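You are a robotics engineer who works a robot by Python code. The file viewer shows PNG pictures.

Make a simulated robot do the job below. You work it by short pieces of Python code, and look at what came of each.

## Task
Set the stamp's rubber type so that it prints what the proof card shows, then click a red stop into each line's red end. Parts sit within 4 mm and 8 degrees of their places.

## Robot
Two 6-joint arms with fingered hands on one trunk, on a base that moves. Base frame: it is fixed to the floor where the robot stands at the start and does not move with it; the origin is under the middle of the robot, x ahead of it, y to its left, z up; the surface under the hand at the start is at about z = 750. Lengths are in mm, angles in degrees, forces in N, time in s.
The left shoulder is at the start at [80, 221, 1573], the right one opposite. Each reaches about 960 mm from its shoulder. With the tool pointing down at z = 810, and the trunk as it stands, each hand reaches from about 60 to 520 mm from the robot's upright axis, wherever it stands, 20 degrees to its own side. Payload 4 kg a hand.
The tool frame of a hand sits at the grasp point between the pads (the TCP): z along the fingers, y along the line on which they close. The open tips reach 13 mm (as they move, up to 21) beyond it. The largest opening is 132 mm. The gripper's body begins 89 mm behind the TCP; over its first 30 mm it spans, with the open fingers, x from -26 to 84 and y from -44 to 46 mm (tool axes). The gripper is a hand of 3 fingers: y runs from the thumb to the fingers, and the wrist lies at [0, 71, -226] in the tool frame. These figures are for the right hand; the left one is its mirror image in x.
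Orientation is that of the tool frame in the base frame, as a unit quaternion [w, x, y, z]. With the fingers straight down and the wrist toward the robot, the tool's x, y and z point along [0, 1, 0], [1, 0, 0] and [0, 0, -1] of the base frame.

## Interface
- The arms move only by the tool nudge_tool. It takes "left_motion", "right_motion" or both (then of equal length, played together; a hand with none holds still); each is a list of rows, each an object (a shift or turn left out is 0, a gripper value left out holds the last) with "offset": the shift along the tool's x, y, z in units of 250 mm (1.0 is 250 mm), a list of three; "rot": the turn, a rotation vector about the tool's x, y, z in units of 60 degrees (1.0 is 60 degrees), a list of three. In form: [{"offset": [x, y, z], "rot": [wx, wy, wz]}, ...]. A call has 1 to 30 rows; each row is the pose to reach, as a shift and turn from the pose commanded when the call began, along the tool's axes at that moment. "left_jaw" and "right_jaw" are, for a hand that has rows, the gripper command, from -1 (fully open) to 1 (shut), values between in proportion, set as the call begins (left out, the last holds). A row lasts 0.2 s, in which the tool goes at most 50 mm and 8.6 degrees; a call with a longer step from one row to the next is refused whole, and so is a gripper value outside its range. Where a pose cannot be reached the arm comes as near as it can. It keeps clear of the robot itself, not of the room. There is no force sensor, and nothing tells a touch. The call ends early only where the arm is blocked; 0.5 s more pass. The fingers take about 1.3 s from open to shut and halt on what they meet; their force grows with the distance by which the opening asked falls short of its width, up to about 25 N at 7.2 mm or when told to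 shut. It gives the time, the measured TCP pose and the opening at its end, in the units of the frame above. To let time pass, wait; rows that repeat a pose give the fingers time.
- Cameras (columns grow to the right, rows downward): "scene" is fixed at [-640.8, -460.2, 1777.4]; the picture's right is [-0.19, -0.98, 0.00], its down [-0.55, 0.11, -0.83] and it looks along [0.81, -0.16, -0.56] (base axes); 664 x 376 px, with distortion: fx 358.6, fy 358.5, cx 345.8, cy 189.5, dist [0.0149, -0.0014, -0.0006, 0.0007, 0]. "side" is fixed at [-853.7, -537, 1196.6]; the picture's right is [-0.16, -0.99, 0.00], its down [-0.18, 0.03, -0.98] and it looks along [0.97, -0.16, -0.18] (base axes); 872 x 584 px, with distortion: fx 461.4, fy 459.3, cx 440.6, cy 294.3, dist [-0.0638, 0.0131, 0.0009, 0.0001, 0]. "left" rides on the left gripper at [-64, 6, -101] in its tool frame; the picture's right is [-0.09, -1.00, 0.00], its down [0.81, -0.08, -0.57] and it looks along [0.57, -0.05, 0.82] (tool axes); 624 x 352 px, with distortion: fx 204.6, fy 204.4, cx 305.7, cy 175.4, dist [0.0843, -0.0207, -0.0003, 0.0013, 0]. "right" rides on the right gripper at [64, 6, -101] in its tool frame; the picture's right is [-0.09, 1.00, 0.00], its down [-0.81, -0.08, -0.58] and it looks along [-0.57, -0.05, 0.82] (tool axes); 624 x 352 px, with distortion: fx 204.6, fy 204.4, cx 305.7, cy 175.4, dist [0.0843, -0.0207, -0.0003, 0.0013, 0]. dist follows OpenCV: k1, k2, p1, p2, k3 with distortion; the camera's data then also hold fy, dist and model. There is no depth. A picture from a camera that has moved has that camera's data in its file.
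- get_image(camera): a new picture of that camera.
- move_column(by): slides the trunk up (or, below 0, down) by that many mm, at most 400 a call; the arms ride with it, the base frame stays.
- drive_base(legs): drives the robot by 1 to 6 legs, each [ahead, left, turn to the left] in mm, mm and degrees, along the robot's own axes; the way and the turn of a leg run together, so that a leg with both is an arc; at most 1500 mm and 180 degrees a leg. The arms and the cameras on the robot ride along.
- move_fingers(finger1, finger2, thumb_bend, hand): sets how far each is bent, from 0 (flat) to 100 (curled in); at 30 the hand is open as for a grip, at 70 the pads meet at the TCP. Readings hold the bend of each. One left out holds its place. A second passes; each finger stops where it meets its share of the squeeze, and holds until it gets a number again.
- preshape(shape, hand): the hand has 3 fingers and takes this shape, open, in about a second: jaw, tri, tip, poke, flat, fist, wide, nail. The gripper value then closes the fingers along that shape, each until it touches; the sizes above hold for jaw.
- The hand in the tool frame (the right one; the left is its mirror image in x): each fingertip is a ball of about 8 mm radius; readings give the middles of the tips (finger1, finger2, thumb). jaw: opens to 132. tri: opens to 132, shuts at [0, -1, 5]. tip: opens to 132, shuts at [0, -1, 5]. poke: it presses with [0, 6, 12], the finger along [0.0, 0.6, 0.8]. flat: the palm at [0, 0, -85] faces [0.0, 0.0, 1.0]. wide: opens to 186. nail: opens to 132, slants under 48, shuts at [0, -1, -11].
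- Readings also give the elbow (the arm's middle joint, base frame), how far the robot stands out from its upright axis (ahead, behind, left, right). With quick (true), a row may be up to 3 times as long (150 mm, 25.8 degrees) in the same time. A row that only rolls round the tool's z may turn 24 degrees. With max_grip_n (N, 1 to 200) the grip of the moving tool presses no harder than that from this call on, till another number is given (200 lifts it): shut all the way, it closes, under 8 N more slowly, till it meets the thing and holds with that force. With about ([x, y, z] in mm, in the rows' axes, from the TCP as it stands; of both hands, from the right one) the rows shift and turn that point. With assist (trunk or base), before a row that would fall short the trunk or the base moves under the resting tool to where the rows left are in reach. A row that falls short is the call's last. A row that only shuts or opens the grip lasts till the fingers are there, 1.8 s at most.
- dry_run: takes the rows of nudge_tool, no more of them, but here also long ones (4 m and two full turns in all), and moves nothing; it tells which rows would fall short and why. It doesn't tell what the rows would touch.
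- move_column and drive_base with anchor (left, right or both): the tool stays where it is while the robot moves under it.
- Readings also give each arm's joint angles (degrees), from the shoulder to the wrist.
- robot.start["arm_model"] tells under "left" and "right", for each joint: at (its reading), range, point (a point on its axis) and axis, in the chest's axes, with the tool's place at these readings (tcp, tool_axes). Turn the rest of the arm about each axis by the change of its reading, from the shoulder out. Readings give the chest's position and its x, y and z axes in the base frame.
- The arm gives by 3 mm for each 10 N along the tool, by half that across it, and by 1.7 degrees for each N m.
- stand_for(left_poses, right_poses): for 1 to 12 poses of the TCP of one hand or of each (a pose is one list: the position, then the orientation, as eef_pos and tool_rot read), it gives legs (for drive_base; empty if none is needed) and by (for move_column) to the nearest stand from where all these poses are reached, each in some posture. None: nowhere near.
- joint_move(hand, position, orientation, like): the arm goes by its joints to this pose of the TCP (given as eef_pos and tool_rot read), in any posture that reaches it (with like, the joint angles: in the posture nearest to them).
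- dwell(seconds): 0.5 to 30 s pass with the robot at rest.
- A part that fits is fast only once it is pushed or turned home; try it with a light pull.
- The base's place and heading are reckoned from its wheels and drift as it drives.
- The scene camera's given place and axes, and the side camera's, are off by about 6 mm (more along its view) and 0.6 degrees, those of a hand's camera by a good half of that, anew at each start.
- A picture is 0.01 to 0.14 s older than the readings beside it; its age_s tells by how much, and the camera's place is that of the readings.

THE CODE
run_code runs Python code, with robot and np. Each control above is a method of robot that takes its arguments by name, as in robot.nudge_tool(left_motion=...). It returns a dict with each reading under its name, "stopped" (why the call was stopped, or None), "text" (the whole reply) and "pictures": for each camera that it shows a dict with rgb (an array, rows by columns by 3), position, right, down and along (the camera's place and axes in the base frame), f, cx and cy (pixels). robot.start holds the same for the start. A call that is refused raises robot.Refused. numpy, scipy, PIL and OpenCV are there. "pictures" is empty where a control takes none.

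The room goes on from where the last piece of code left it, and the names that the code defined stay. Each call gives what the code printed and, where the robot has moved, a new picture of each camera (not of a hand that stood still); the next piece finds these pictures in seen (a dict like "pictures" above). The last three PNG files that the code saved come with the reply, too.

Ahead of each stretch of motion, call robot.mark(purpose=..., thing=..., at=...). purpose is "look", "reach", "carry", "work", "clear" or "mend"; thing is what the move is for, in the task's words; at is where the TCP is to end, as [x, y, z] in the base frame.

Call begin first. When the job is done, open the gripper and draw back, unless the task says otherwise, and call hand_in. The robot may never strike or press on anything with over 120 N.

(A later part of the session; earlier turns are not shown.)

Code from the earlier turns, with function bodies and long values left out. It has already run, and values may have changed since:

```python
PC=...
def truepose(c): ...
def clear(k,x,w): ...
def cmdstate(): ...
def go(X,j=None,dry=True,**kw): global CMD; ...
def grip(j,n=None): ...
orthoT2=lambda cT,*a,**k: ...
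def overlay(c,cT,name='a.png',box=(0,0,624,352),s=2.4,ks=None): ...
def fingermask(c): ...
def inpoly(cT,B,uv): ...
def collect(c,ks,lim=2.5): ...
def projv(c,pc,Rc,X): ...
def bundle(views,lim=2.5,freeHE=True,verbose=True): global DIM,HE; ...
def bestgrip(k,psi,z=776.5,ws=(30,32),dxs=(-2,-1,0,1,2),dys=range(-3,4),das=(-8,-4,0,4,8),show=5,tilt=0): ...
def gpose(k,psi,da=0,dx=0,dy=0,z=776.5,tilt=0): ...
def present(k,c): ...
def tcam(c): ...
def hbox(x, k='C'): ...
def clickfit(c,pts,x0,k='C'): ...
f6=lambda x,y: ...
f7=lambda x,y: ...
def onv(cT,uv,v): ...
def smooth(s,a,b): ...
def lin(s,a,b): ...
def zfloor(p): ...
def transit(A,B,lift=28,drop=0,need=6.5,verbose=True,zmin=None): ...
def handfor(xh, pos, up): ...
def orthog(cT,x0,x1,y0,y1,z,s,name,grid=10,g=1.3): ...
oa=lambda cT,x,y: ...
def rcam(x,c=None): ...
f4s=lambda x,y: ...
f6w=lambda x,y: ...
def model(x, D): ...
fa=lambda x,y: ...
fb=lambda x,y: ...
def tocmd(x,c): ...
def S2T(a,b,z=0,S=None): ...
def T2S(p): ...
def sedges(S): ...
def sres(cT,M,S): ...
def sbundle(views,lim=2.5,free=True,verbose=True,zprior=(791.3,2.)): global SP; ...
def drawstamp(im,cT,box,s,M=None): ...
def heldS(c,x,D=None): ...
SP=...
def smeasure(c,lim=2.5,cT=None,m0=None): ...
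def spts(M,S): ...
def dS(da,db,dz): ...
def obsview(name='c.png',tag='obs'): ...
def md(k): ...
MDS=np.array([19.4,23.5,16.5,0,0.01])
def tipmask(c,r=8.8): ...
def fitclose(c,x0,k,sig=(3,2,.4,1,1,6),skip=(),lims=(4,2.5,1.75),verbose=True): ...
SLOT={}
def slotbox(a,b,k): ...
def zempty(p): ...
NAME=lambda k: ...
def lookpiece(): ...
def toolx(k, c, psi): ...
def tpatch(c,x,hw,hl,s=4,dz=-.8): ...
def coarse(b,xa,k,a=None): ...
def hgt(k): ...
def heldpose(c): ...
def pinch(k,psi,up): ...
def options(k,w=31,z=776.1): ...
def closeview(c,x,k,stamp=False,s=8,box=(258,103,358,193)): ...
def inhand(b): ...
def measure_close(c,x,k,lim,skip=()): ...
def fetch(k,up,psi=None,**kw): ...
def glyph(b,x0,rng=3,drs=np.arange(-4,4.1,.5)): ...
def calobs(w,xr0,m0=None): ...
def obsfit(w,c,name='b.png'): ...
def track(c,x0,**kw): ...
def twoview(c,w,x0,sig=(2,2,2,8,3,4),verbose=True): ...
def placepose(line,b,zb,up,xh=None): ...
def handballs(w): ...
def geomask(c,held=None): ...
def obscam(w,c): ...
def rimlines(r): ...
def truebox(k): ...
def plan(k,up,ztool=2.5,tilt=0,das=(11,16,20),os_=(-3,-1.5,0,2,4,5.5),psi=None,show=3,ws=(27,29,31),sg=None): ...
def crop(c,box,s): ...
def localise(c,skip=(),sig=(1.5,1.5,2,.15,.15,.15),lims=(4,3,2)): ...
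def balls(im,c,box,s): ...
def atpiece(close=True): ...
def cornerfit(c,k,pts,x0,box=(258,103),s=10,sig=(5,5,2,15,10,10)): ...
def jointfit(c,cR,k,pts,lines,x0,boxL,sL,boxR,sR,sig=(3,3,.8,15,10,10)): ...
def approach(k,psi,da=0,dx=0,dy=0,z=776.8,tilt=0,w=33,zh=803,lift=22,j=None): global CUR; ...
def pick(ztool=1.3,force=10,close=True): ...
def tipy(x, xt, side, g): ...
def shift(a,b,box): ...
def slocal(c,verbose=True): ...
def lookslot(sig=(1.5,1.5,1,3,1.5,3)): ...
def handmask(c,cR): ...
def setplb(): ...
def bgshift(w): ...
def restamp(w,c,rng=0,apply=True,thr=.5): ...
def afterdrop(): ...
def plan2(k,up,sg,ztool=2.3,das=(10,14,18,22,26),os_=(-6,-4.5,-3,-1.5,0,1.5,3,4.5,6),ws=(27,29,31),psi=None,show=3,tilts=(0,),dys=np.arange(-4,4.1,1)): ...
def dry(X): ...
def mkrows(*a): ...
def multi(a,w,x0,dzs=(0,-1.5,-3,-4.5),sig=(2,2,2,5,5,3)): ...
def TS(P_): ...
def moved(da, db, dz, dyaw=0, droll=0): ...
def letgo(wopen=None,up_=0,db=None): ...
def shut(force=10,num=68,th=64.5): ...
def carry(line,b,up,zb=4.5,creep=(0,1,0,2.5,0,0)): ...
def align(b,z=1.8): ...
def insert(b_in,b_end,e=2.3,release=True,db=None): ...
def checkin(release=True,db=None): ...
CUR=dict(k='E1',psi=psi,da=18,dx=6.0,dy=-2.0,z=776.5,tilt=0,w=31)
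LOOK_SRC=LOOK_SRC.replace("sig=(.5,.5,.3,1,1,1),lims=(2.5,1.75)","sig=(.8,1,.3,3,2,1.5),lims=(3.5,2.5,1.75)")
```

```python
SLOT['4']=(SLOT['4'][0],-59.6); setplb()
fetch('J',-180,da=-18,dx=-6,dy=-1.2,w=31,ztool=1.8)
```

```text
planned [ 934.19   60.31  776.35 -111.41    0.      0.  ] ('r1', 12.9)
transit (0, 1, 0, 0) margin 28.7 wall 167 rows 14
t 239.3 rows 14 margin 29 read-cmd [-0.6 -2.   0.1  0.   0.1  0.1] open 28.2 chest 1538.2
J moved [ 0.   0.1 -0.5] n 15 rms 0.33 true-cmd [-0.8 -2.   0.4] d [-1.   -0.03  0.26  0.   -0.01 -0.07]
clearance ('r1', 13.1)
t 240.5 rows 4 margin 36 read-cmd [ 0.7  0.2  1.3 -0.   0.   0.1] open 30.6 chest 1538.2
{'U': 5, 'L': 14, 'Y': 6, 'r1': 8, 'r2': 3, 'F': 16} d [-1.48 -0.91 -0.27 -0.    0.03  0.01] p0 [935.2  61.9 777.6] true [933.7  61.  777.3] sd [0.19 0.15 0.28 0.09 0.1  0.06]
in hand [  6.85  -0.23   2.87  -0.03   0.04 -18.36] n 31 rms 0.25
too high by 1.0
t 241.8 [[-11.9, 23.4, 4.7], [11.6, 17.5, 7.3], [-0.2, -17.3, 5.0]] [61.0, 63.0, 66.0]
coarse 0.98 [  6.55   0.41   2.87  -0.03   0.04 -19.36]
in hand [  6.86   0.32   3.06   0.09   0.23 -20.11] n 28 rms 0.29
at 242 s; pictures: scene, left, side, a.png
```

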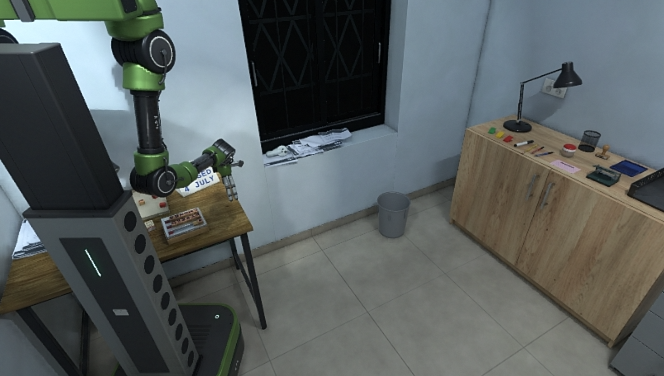

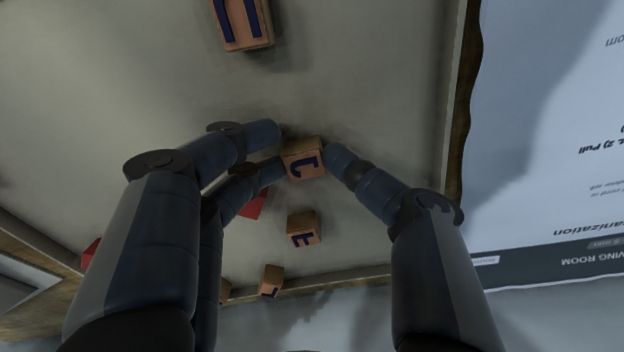

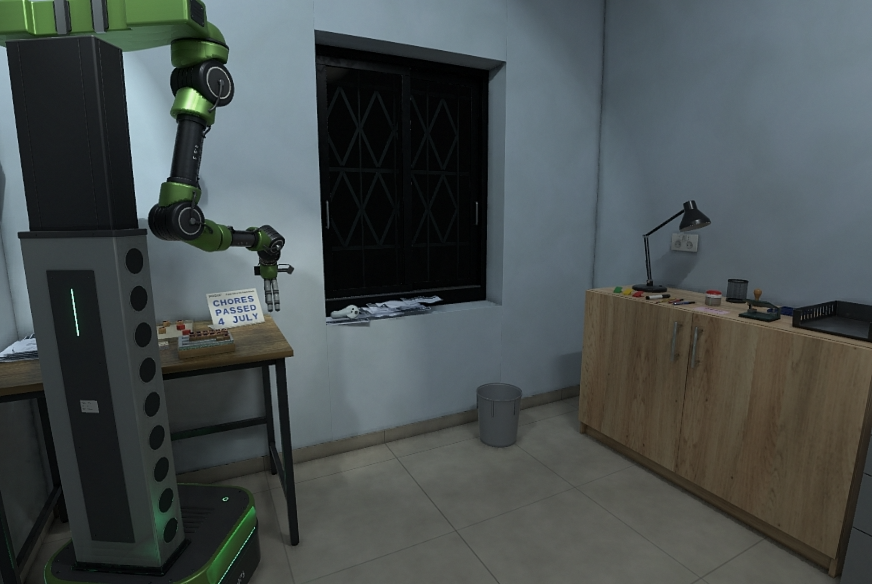

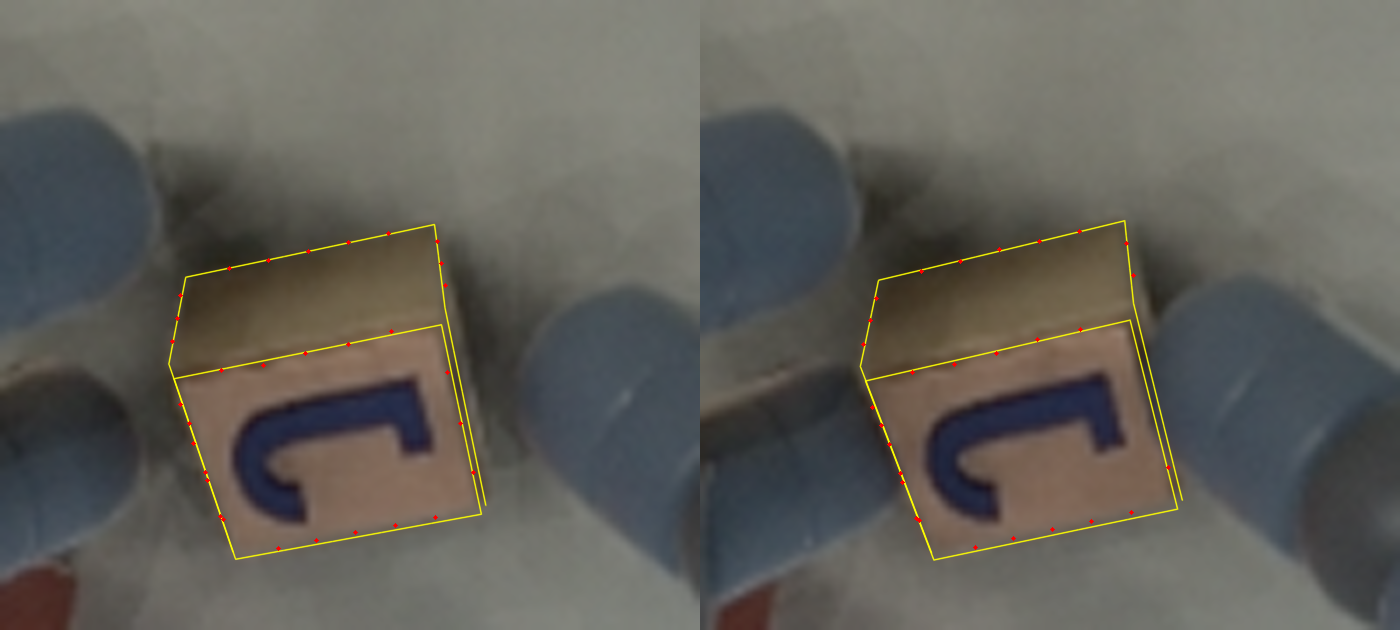

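```python
carry(3,-15.3,-180,zb=4.3,creep=(0,1.3,-.4,3.5,0,0));
```

```text
transit (0, 1, 0, 0) margin 27.6 wall 166 rows 16
t 245.9 rows 16 margin 28 read-cmd [ 2.1 -1.6  2.9  0.2 -0.1 -0.2] open 26.6 chest 1538.6
stamp shift [ 0.2  0.4 -0.2] edges 16 rms 0.17 bg [ 0.   -0.12] applied
stamp edges 14 rms 0.22 d [ 1.85  0.09  0.75 -0.05 -0.14 -0.08] sd [0.17 0.9  0.27]
glyph 0.96 [  6.95   1.4    2.65   3.59   0.23 -21.6 ]
two-view [  7.3    1.36   3.2    0.23  -0.59 -20.54   0.16  -0.4 ] misfit 0.14 0.19
foot a,b,z [ -0.07 -16.67   6.19] angles [ 0.71 -1.53 -3.14] true-cmd [ 3.23 -1.56  3.68]
[[-11.9, 23.4, 4.7], [12.1, 18.7, 7.0], [0.3, -16.8, 3.7]] [61.0, 63.0, 66.0]
at 246 s; pictures: scene, left, side, a.png, b.png
```

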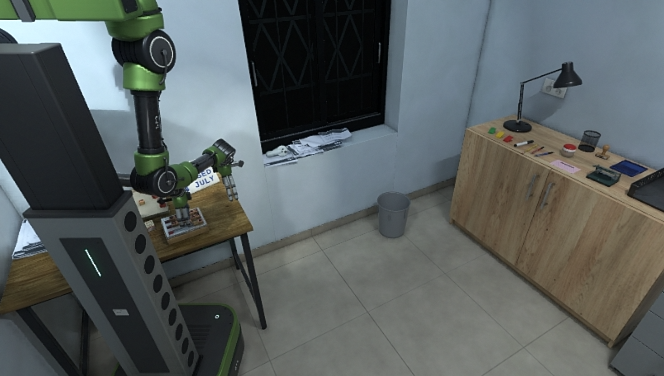

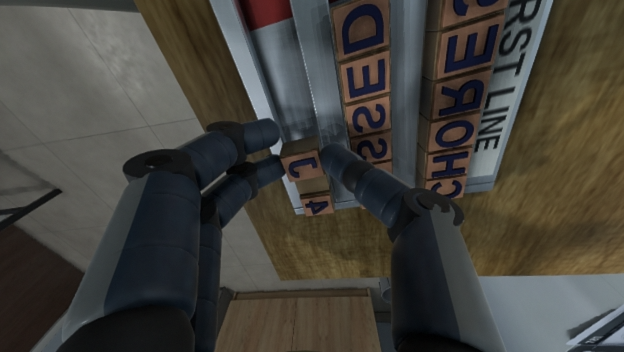

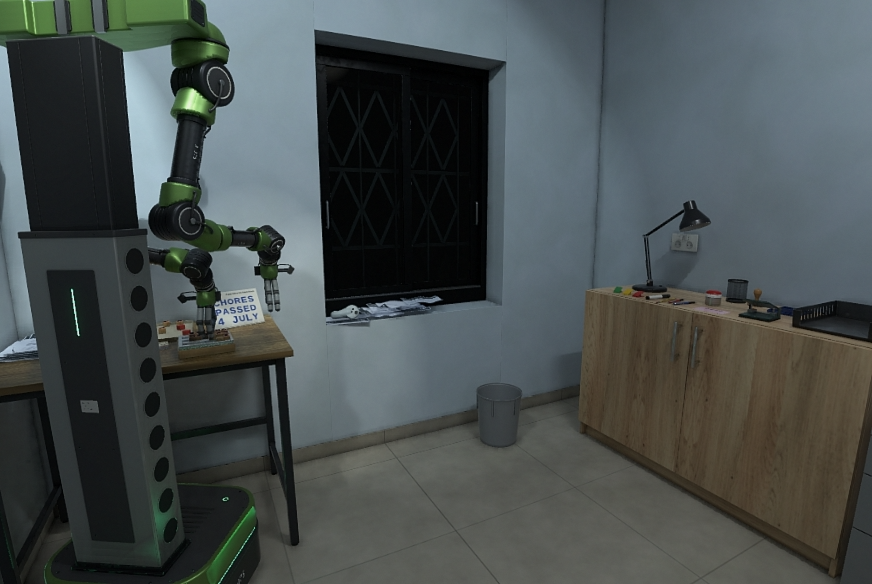

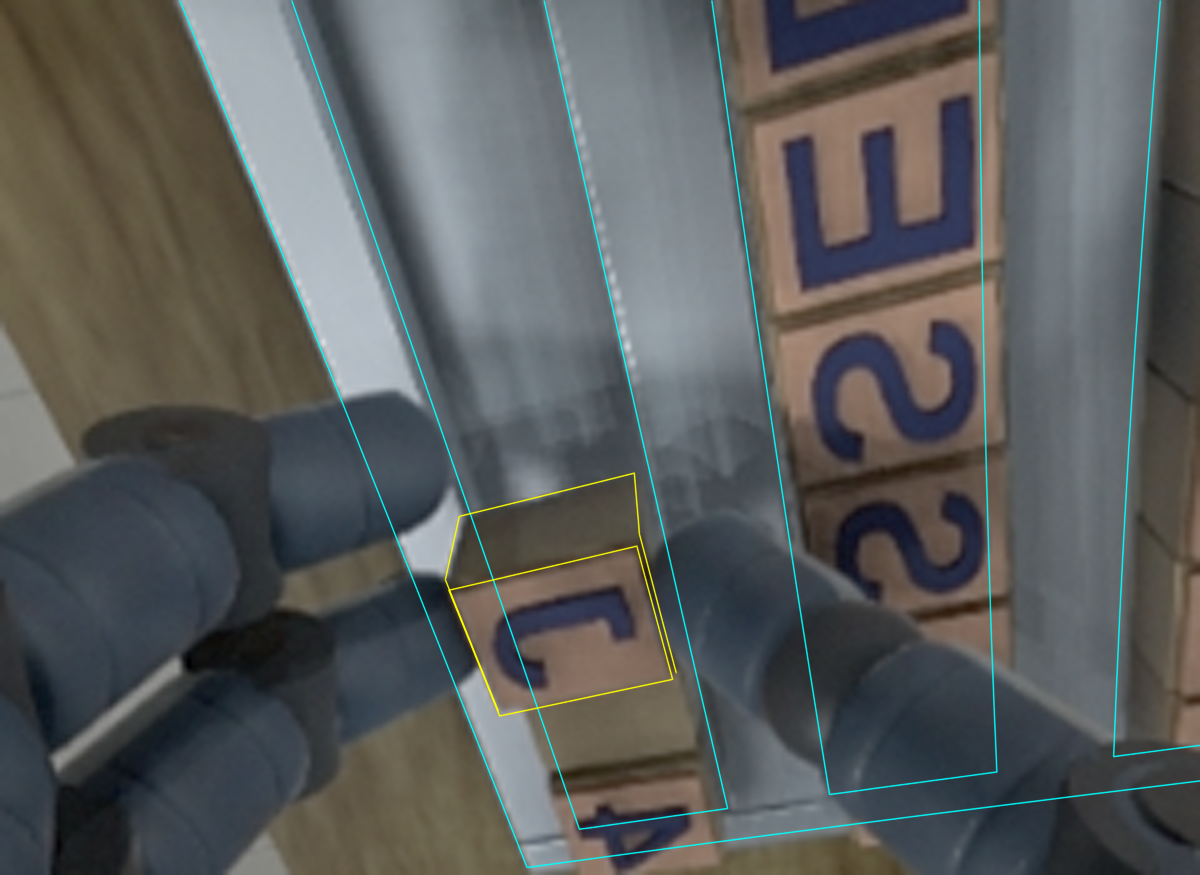

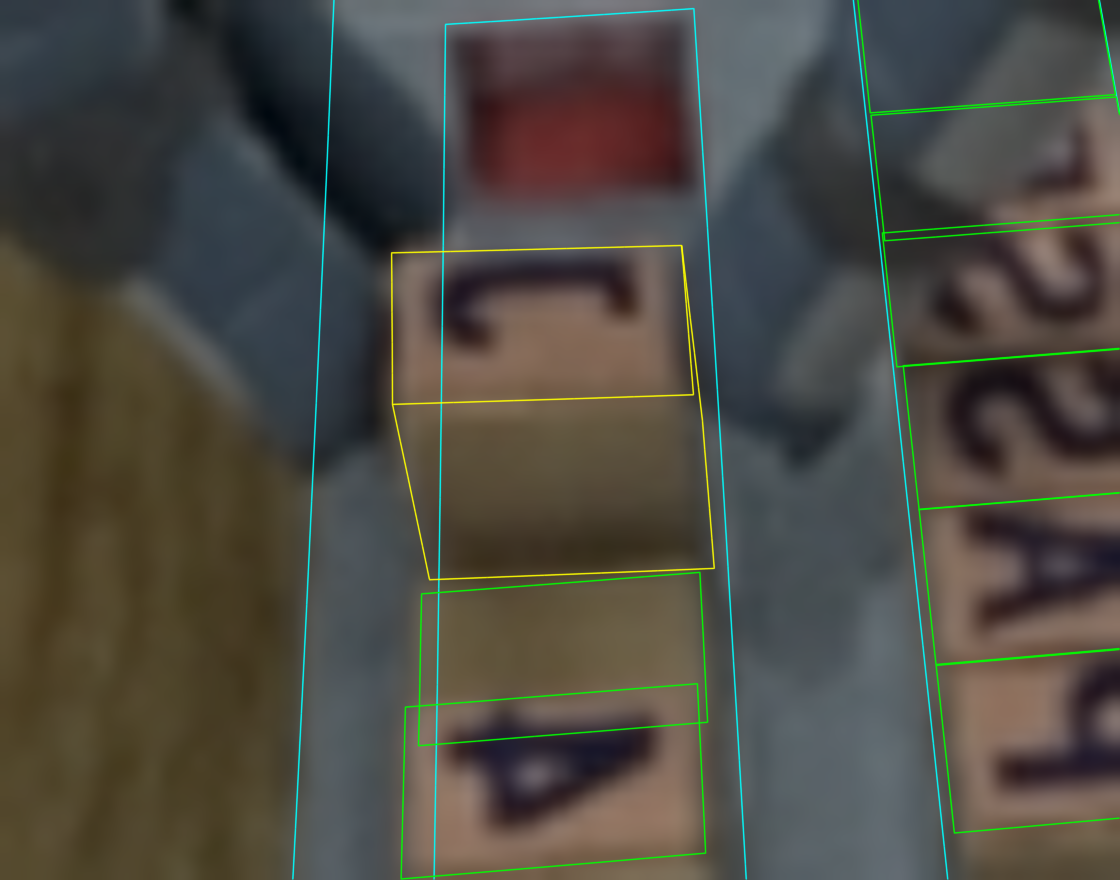

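```python
CUR['xh'][3]=1.0; A0=.1
insert(-16.2,-19.7,e=2.6)
```

```text
t 247.5 rows 5 margin 29 read-cmd [ 0.6 -0.3  0.9 -0.2  0.  -0.1] open 26.6 chest 1538.6
stamp shift [-0.05 -0.11  0.03] edges 17 rms 0.15 bg [ 0.   -0.12] 
glyph 0.97 [  7.3    1.36   3.2    1.    -0.59 -20.36]
0 two-view [  6.53   1.41   2.     0.67  -1.84 -20.4   -0.02  -0.17] misfit 0.12 0.15
-2 two-view [  6.52   1.41   1.99   0.67  -1.85 -20.4   -0.02  -0.18] misfit 0.12 0.15
slip [-0.8  0.1 -1.2 -0.3 -1.2  0.1] foot [  0.09 -17.13  -3.22] angles [-0.64 -1.23 -0.17]
release [61.0, 63.0, 66.0] [[-11.9, 23.4, 4.7], [12.1, 18.7, 7.0], [0.3, -16.8, 3.7]] {'finger2': 60.5, 'thumb_bend': 64.3}
t 248.9 [[-11.9, 23.4, 4.7], [11.8, 21.5, 6.6], [-0.8, -19.0, 5.5]] [61.0, 61.0, 64.0]
stamp shift [-0.15 -0.15  0.06] edges 17 rms 0.16 bg [-0.12 -0.12] 
glyph 0.97 [  7.24   0.46   5.08   1.12  -0.63 -19.55]
two-view [  6.96   0.43   4.66  -0.51  -2.6  -19.34   0.08  -0.04] misfit 0.13 0.18
set at a,b,top [  0.04 -18.55  12.74] angles [-1.75 -2.19 -1.27]
at 249 s; pictures: scene, left, side, c.png, a.png
```

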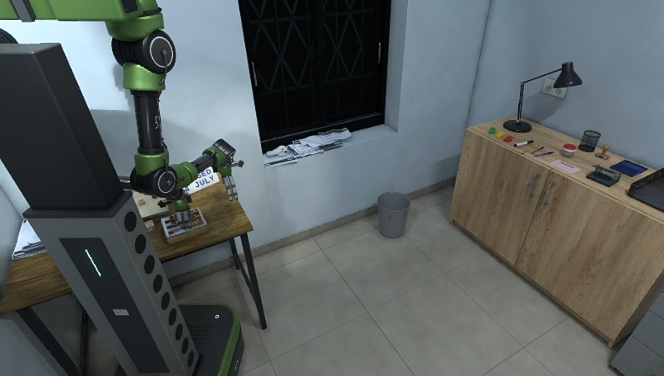

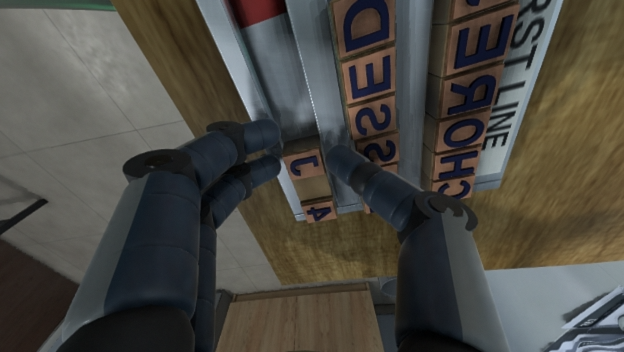

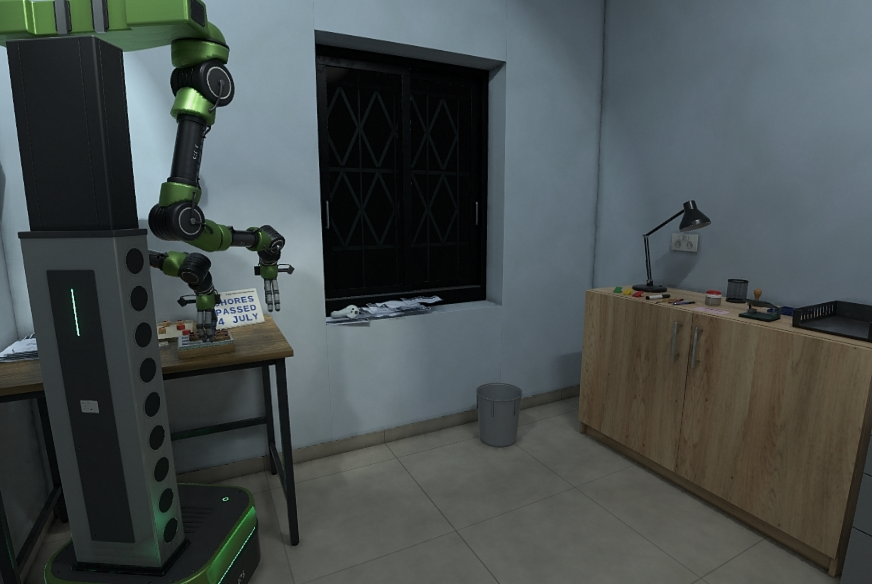

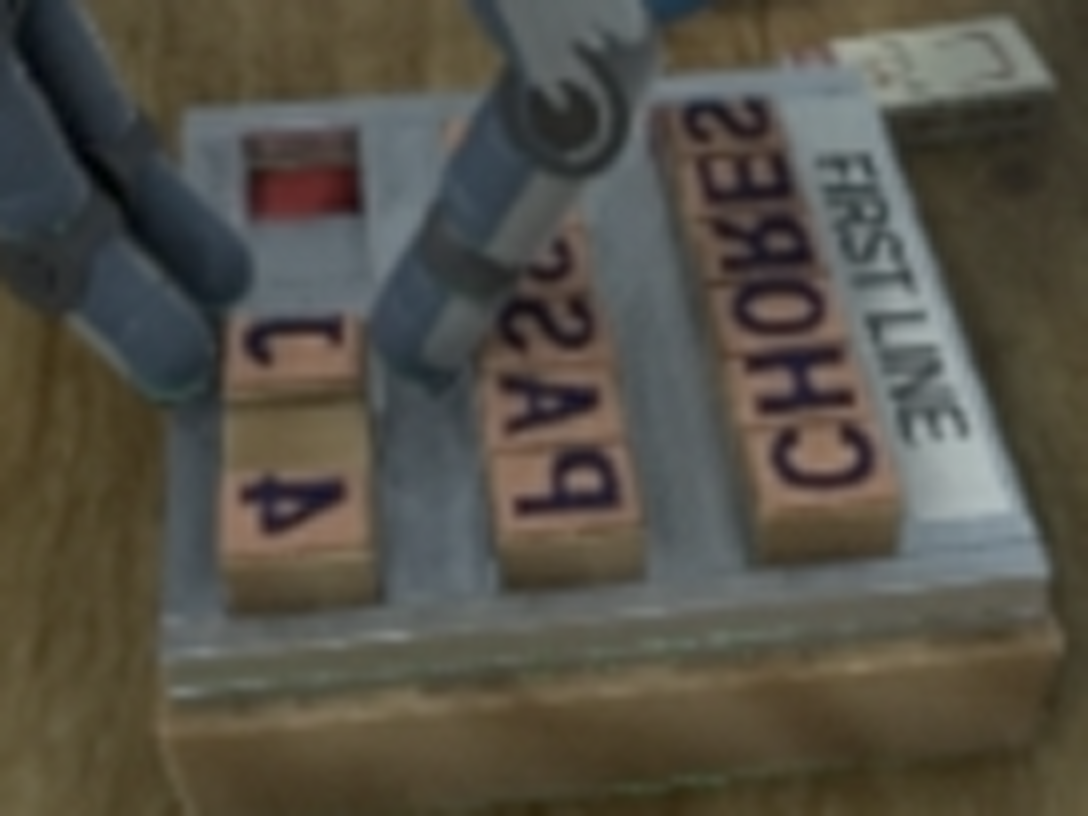

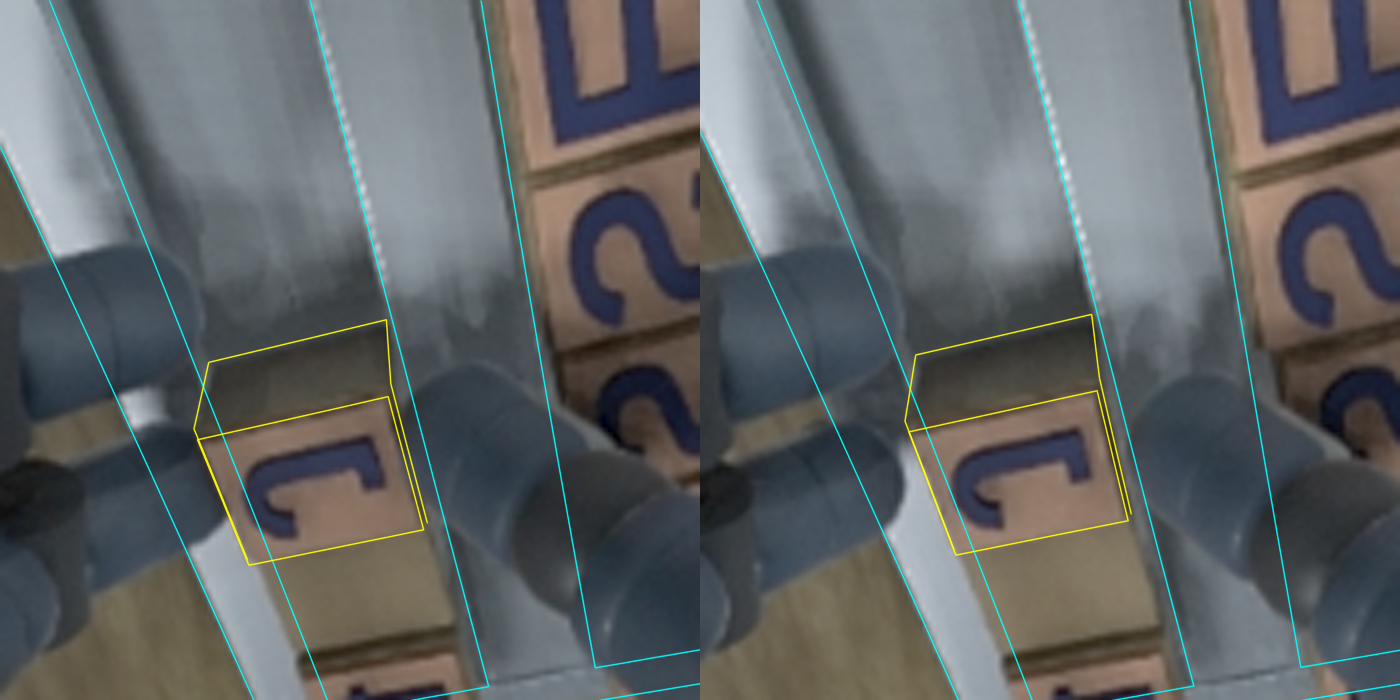

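```python
fetch('U',-180,da=-18,dx=-6,dy=-1.2,w=31,ztool=1.8)
```

```text
planned [ 867.98   59.39  776.35 -205.02    0.      0.  ] ('rimN', 8.8)
transit (0, 1, 0, 0) margin -92.5 wall 217 rows 12
NOT RUN [29. 30. 32. 36. 41. 41. 37. 35. 33. 14.  6. 21.] left hand would fall short: row 11, 12 (row 11: joint 6 at its end (1 is at the shoulder); short by 21.0 mm and 1.0 degrees; no clear posture reaches the last pose from here; it does with the base 71.0 mm ahead and 71.0 to the left; it does with the tool turned by [2.0, 15.0, 0.0] degrees about the 
Traceback (most recent call last):
  File "code145", line 2, in <module>
    fetch('U',-180,da=-18,dx=-6,dy=-1.2,w=31,ztool=1.8)
    ~~~~~^^^^^^^^^^^^^^^^^^^^^^^^^^^^^^^^^^^^^^^^^^^^^^
  File "code57", line 12, in fetch
    approach(k,psi,**a)
    ~~~~~~~~^^^^^^^^^^^
  File "code91", line 12, in approach
    go(transit(cmdstate(),Hh,lift=lift,zmin=zempty),j=j)
    ~~^^^^^^^^^^^^^^^^^^^^^^^^^^^^^^^^^^^^^^^^^^^^^^^^^^
  File "code25", line 30, in go
    if 'would fall short' in d['text']: print('NOT RUN',m.round(),d['text'][:300]); raise RuntimeError('short')
                                                                                    ^^^^^^^^^^^^^^^^^^^^^^^^^^^
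RuntimeError: short
at 249 s; pictures: scene, side
```

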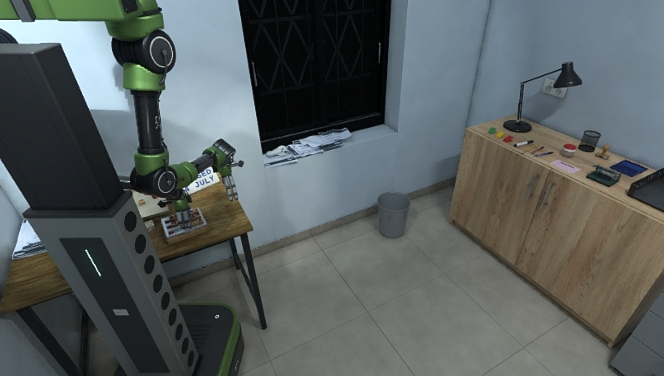

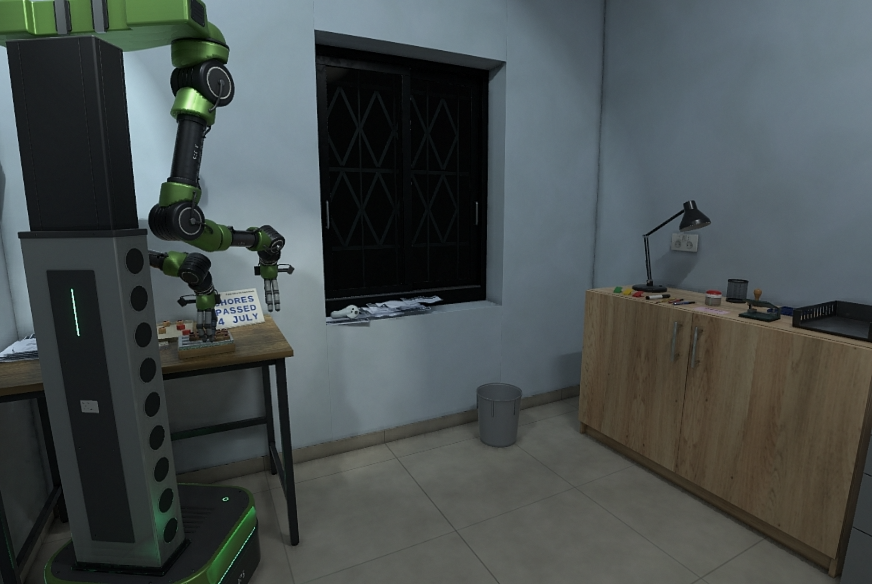

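```python
fetch('U',0,da=18,dx=6,dy=-1.8,w=31,ztool=1.8)
```

```text
planned [865.    59.76 776.35  10.98   0.     0.  ] ('rimN', 9.9)
transit (0, 1, 6, 0) margin 4.6 wall 140 rows 30
t 256.6 rows 30 margin 4 read-cmd [ 1.4 -0.1  0.9  0.1  0.2 -0. ] open 28.6 chest 1537.3
U moved [ 0.2 -0.3  1.5] n 9 rms 0.45 true-cmd [0.9 0.6 2.1] d [-0.57  0.69  0.44  0.01  0.01 -0.  ]
clearance ('rimN', 10.1)
t 257.9 rows 4 margin 5 read-cmd [-0.2 -0.6 -0.5  0.2  0.3  0. ] open 30.9 chest 1537.3
{} d [0. 0. 0. 0. 0. 0.] p0 [865.   58.  774.1] true [865.   58.  774.1] sd [1.   1.   1.2  0.12 0.12 0.12]
in hand [-3.5   1.69  0.18 -0.17 -0.16 19.46] n 32 rms 0.24
too high by -2.2
t 259.2 [[-12.2, 17.1, 6.3], [12.4, 23.0, 5.3], [0.2, -16.3, 4.4]] [63.0, 61.0, 65.0]
coarse 0.98 [-3.45  2.24  0.18 -0.17 -0.16 21.46]
in hand [-3.47  2.35  0.44  1.37  0.33 20.85] n 21 rms 0.23
at 259 s; pictures: scene, left, side, a.png
```

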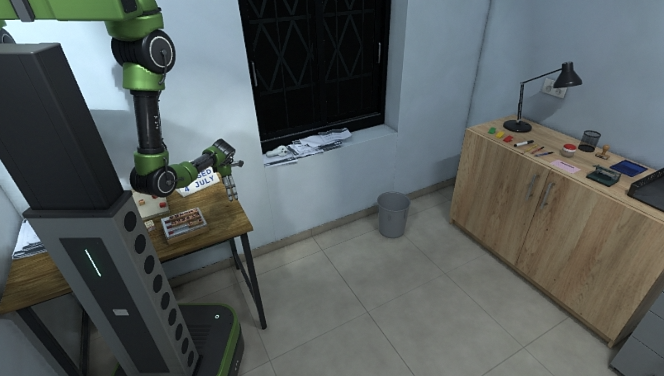

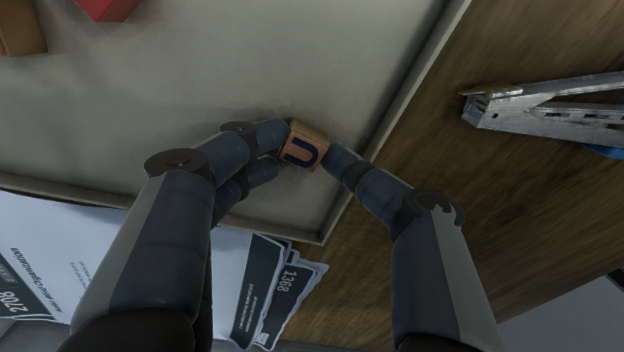

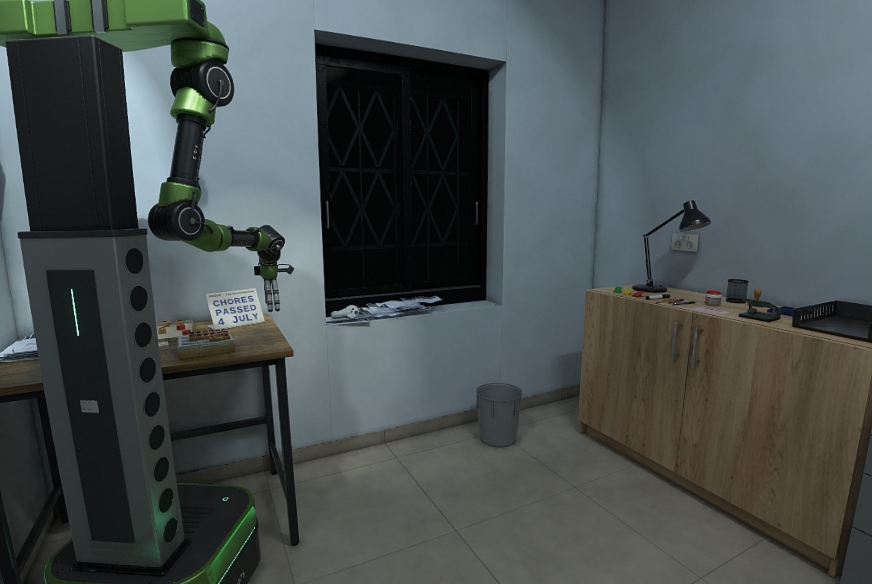

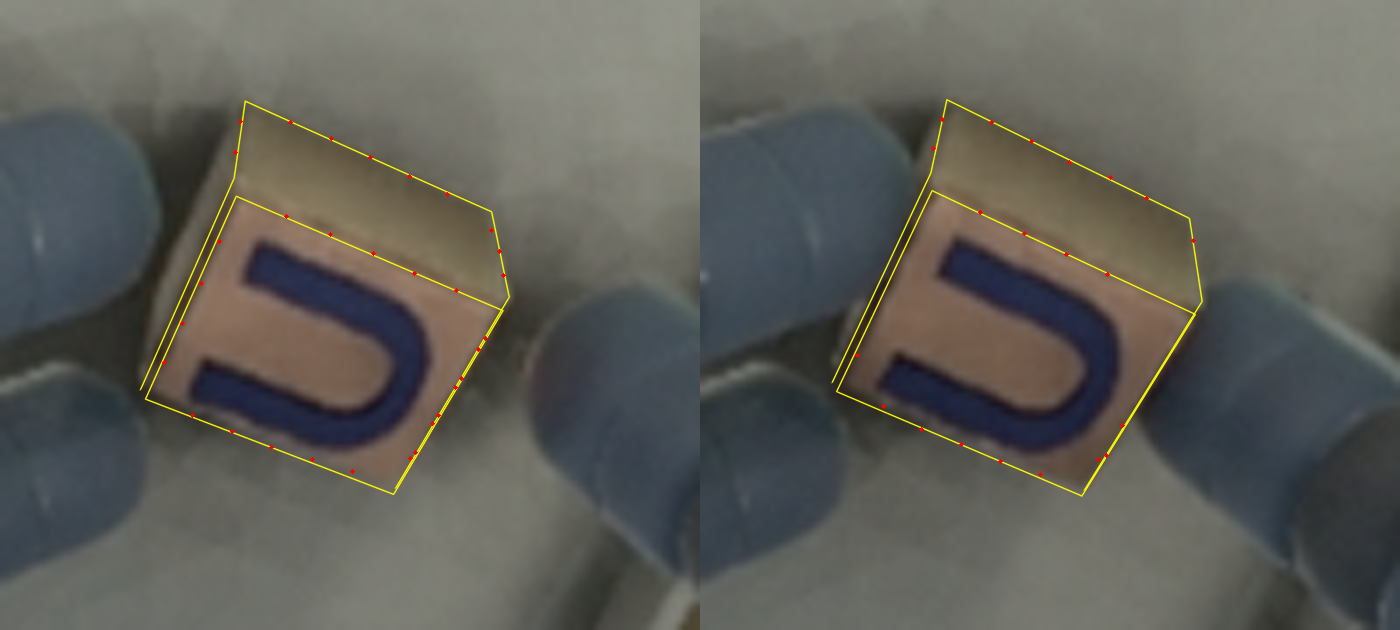

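```python
carry(3,5.5,0,zb=4.5,creep=(0,1,.3,1.5,0,0));
```

```text
transit (0, 1, 0, 0) margin 4.2 wall 141 rows 14
t 262.5 rows 14 margin 4 read-cmd [ 0.7  0.5  0.8  0.1 -0.1 -0.2] open 21.9 chest 1537.0
stamp shift [-0.25 -0.37  0.17] edges 15 rms 0.24 bg [ 0.   -0.12] applied
stamp edges 15 rms 0.08 d [ 0.92 -1.02  0.32 -0.04 -0.08 -0.06] sd [0.18 0.41 0.25]
glyph 0.97 [-3.4   3.87  0.76  2.87  0.33 22.39]
two-view [-4.07  3.95 -0.25  6.14  2.36 20.   -0.13 -0.24] misfit 0.15 0.25
foot a,b,z [0.86 6.33 5.45] angles [0.82 1.36 3.22] true-cmd [ 2.27 -1.2   1.85]
[[-12.0, 18.9, 7.1], [12.4, 23.0, 5.3], [-0.4, -16.6, 4.0]] [63.0, 61.0, 65.0]
at 262 s; pictures: scene, left, side, a.png, b.png
```

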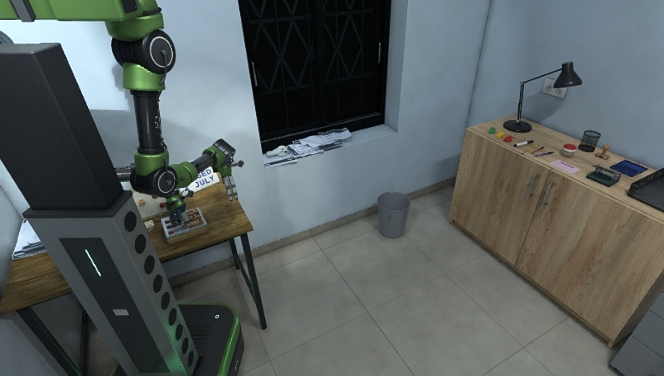

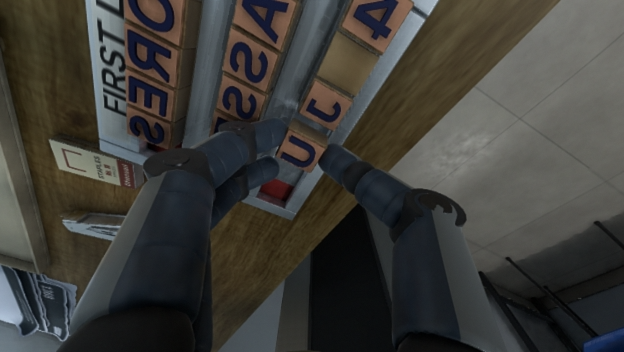

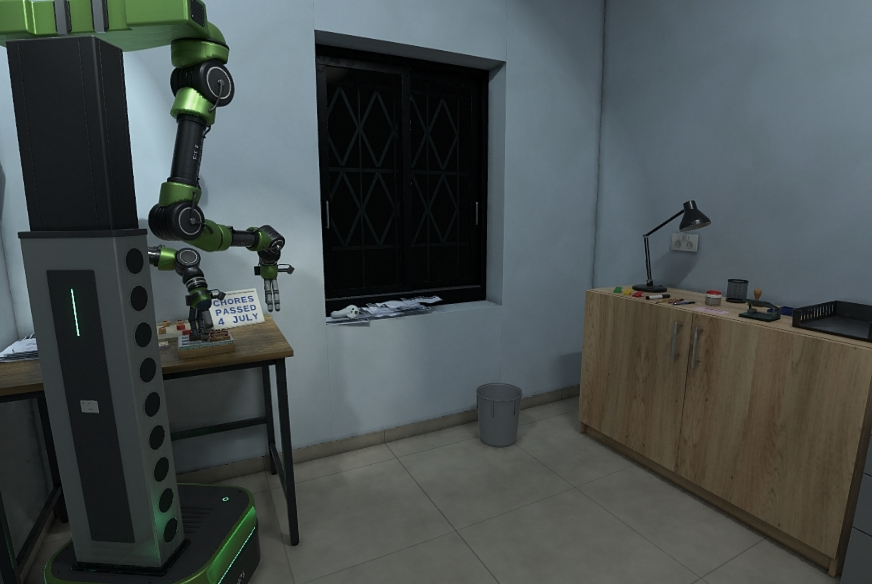

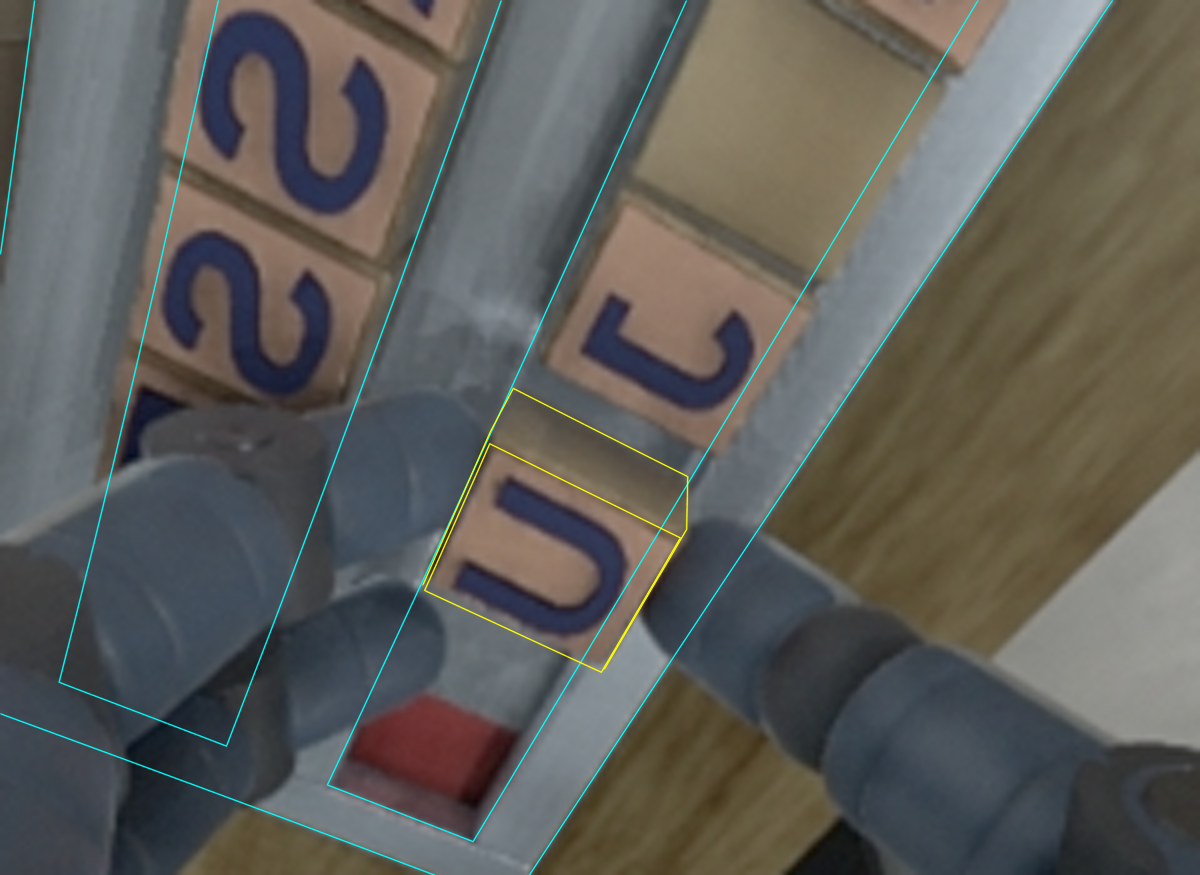

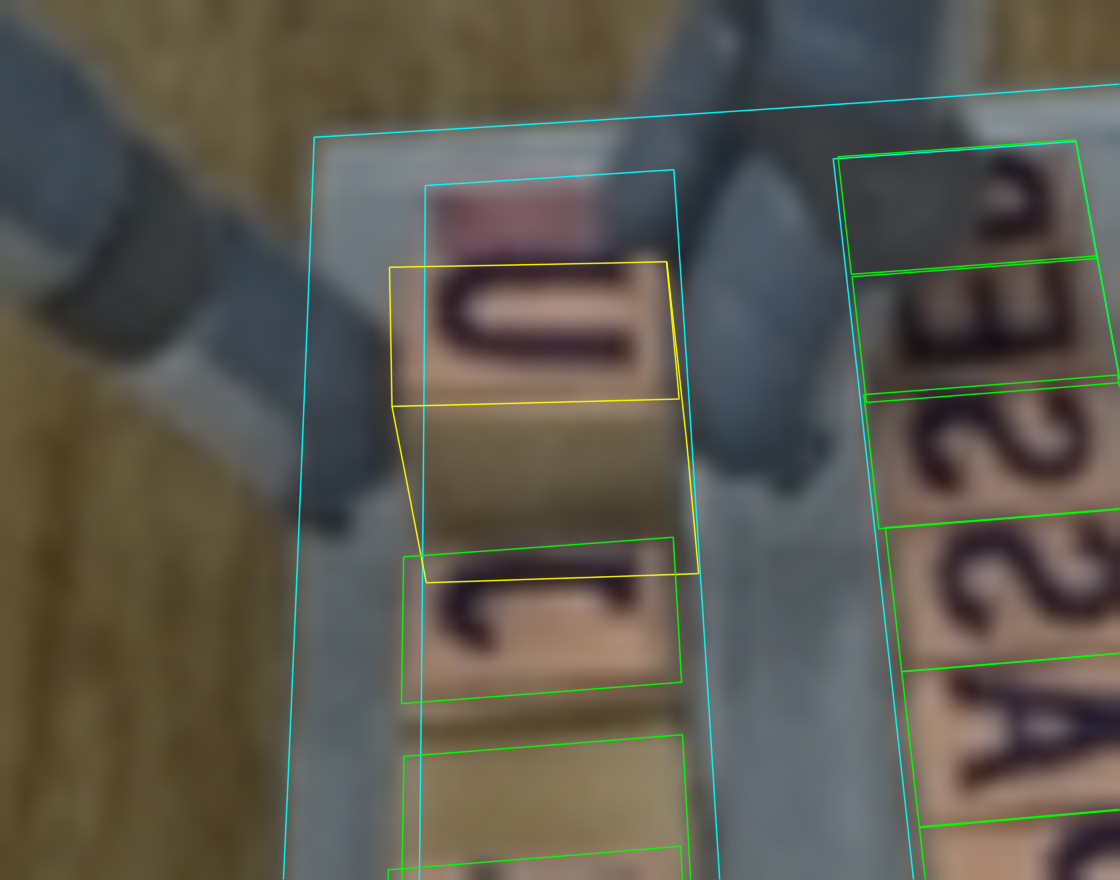

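```python
A0=.5; xs_=CUR['xh'].copy(); c=CUR['low']
xq=xs_.copy(); xq[3]=4.5
X=tocmd(placepose(3,4.2,2.0,0,xq),c); s0=cmdstate(); mid=X*.7+s0*.3; mid[2]=(X[2]+s0[2])/2
go(np.array([mid,X]),dry=False); c=lookslot(); p,R=truepose(c); print('tips',(TS(p+c['tips']@R.T)+[SP['pitch'],0,0]).round(1).tolist())
```

```text
t 263.3 rows 2 margin 46 read-cmd [ 0.8 -0.3  1.1  0.3  0.   0.1] open 21.9 chest 1537.0
stamp shift [ 0.06  0.24 -0.06] edges 16 rms 0.24 bg [ 0.   -0.12] 
stamp edges 15 rms 0.13 d [ 0.77 -0.75  0.43 -0.06 -0.07 -0.15] sd [0.17 0.4  0.26]
glyph 0.98 [-4.07  3.95 -0.25  6.14  2.36 20.8 ]
two-view [-4.17  3.94 -0.45  6.47  2.27 19.8  -0.11 -0.31] misfit 0.17 0.27
foot a,b,z [-0.54  3.38  2.08] angles [ 0.1  -0.47  2.31] true-cmd [ 2.01 -1.79  1.74]
tips [[17.5, 1.1, 14.8], [12.9, 25.5, 15.6], [-20.0, -0.1, 15.0]]
at 263 s; pictures: scene, left, side, a.png, b.png
```

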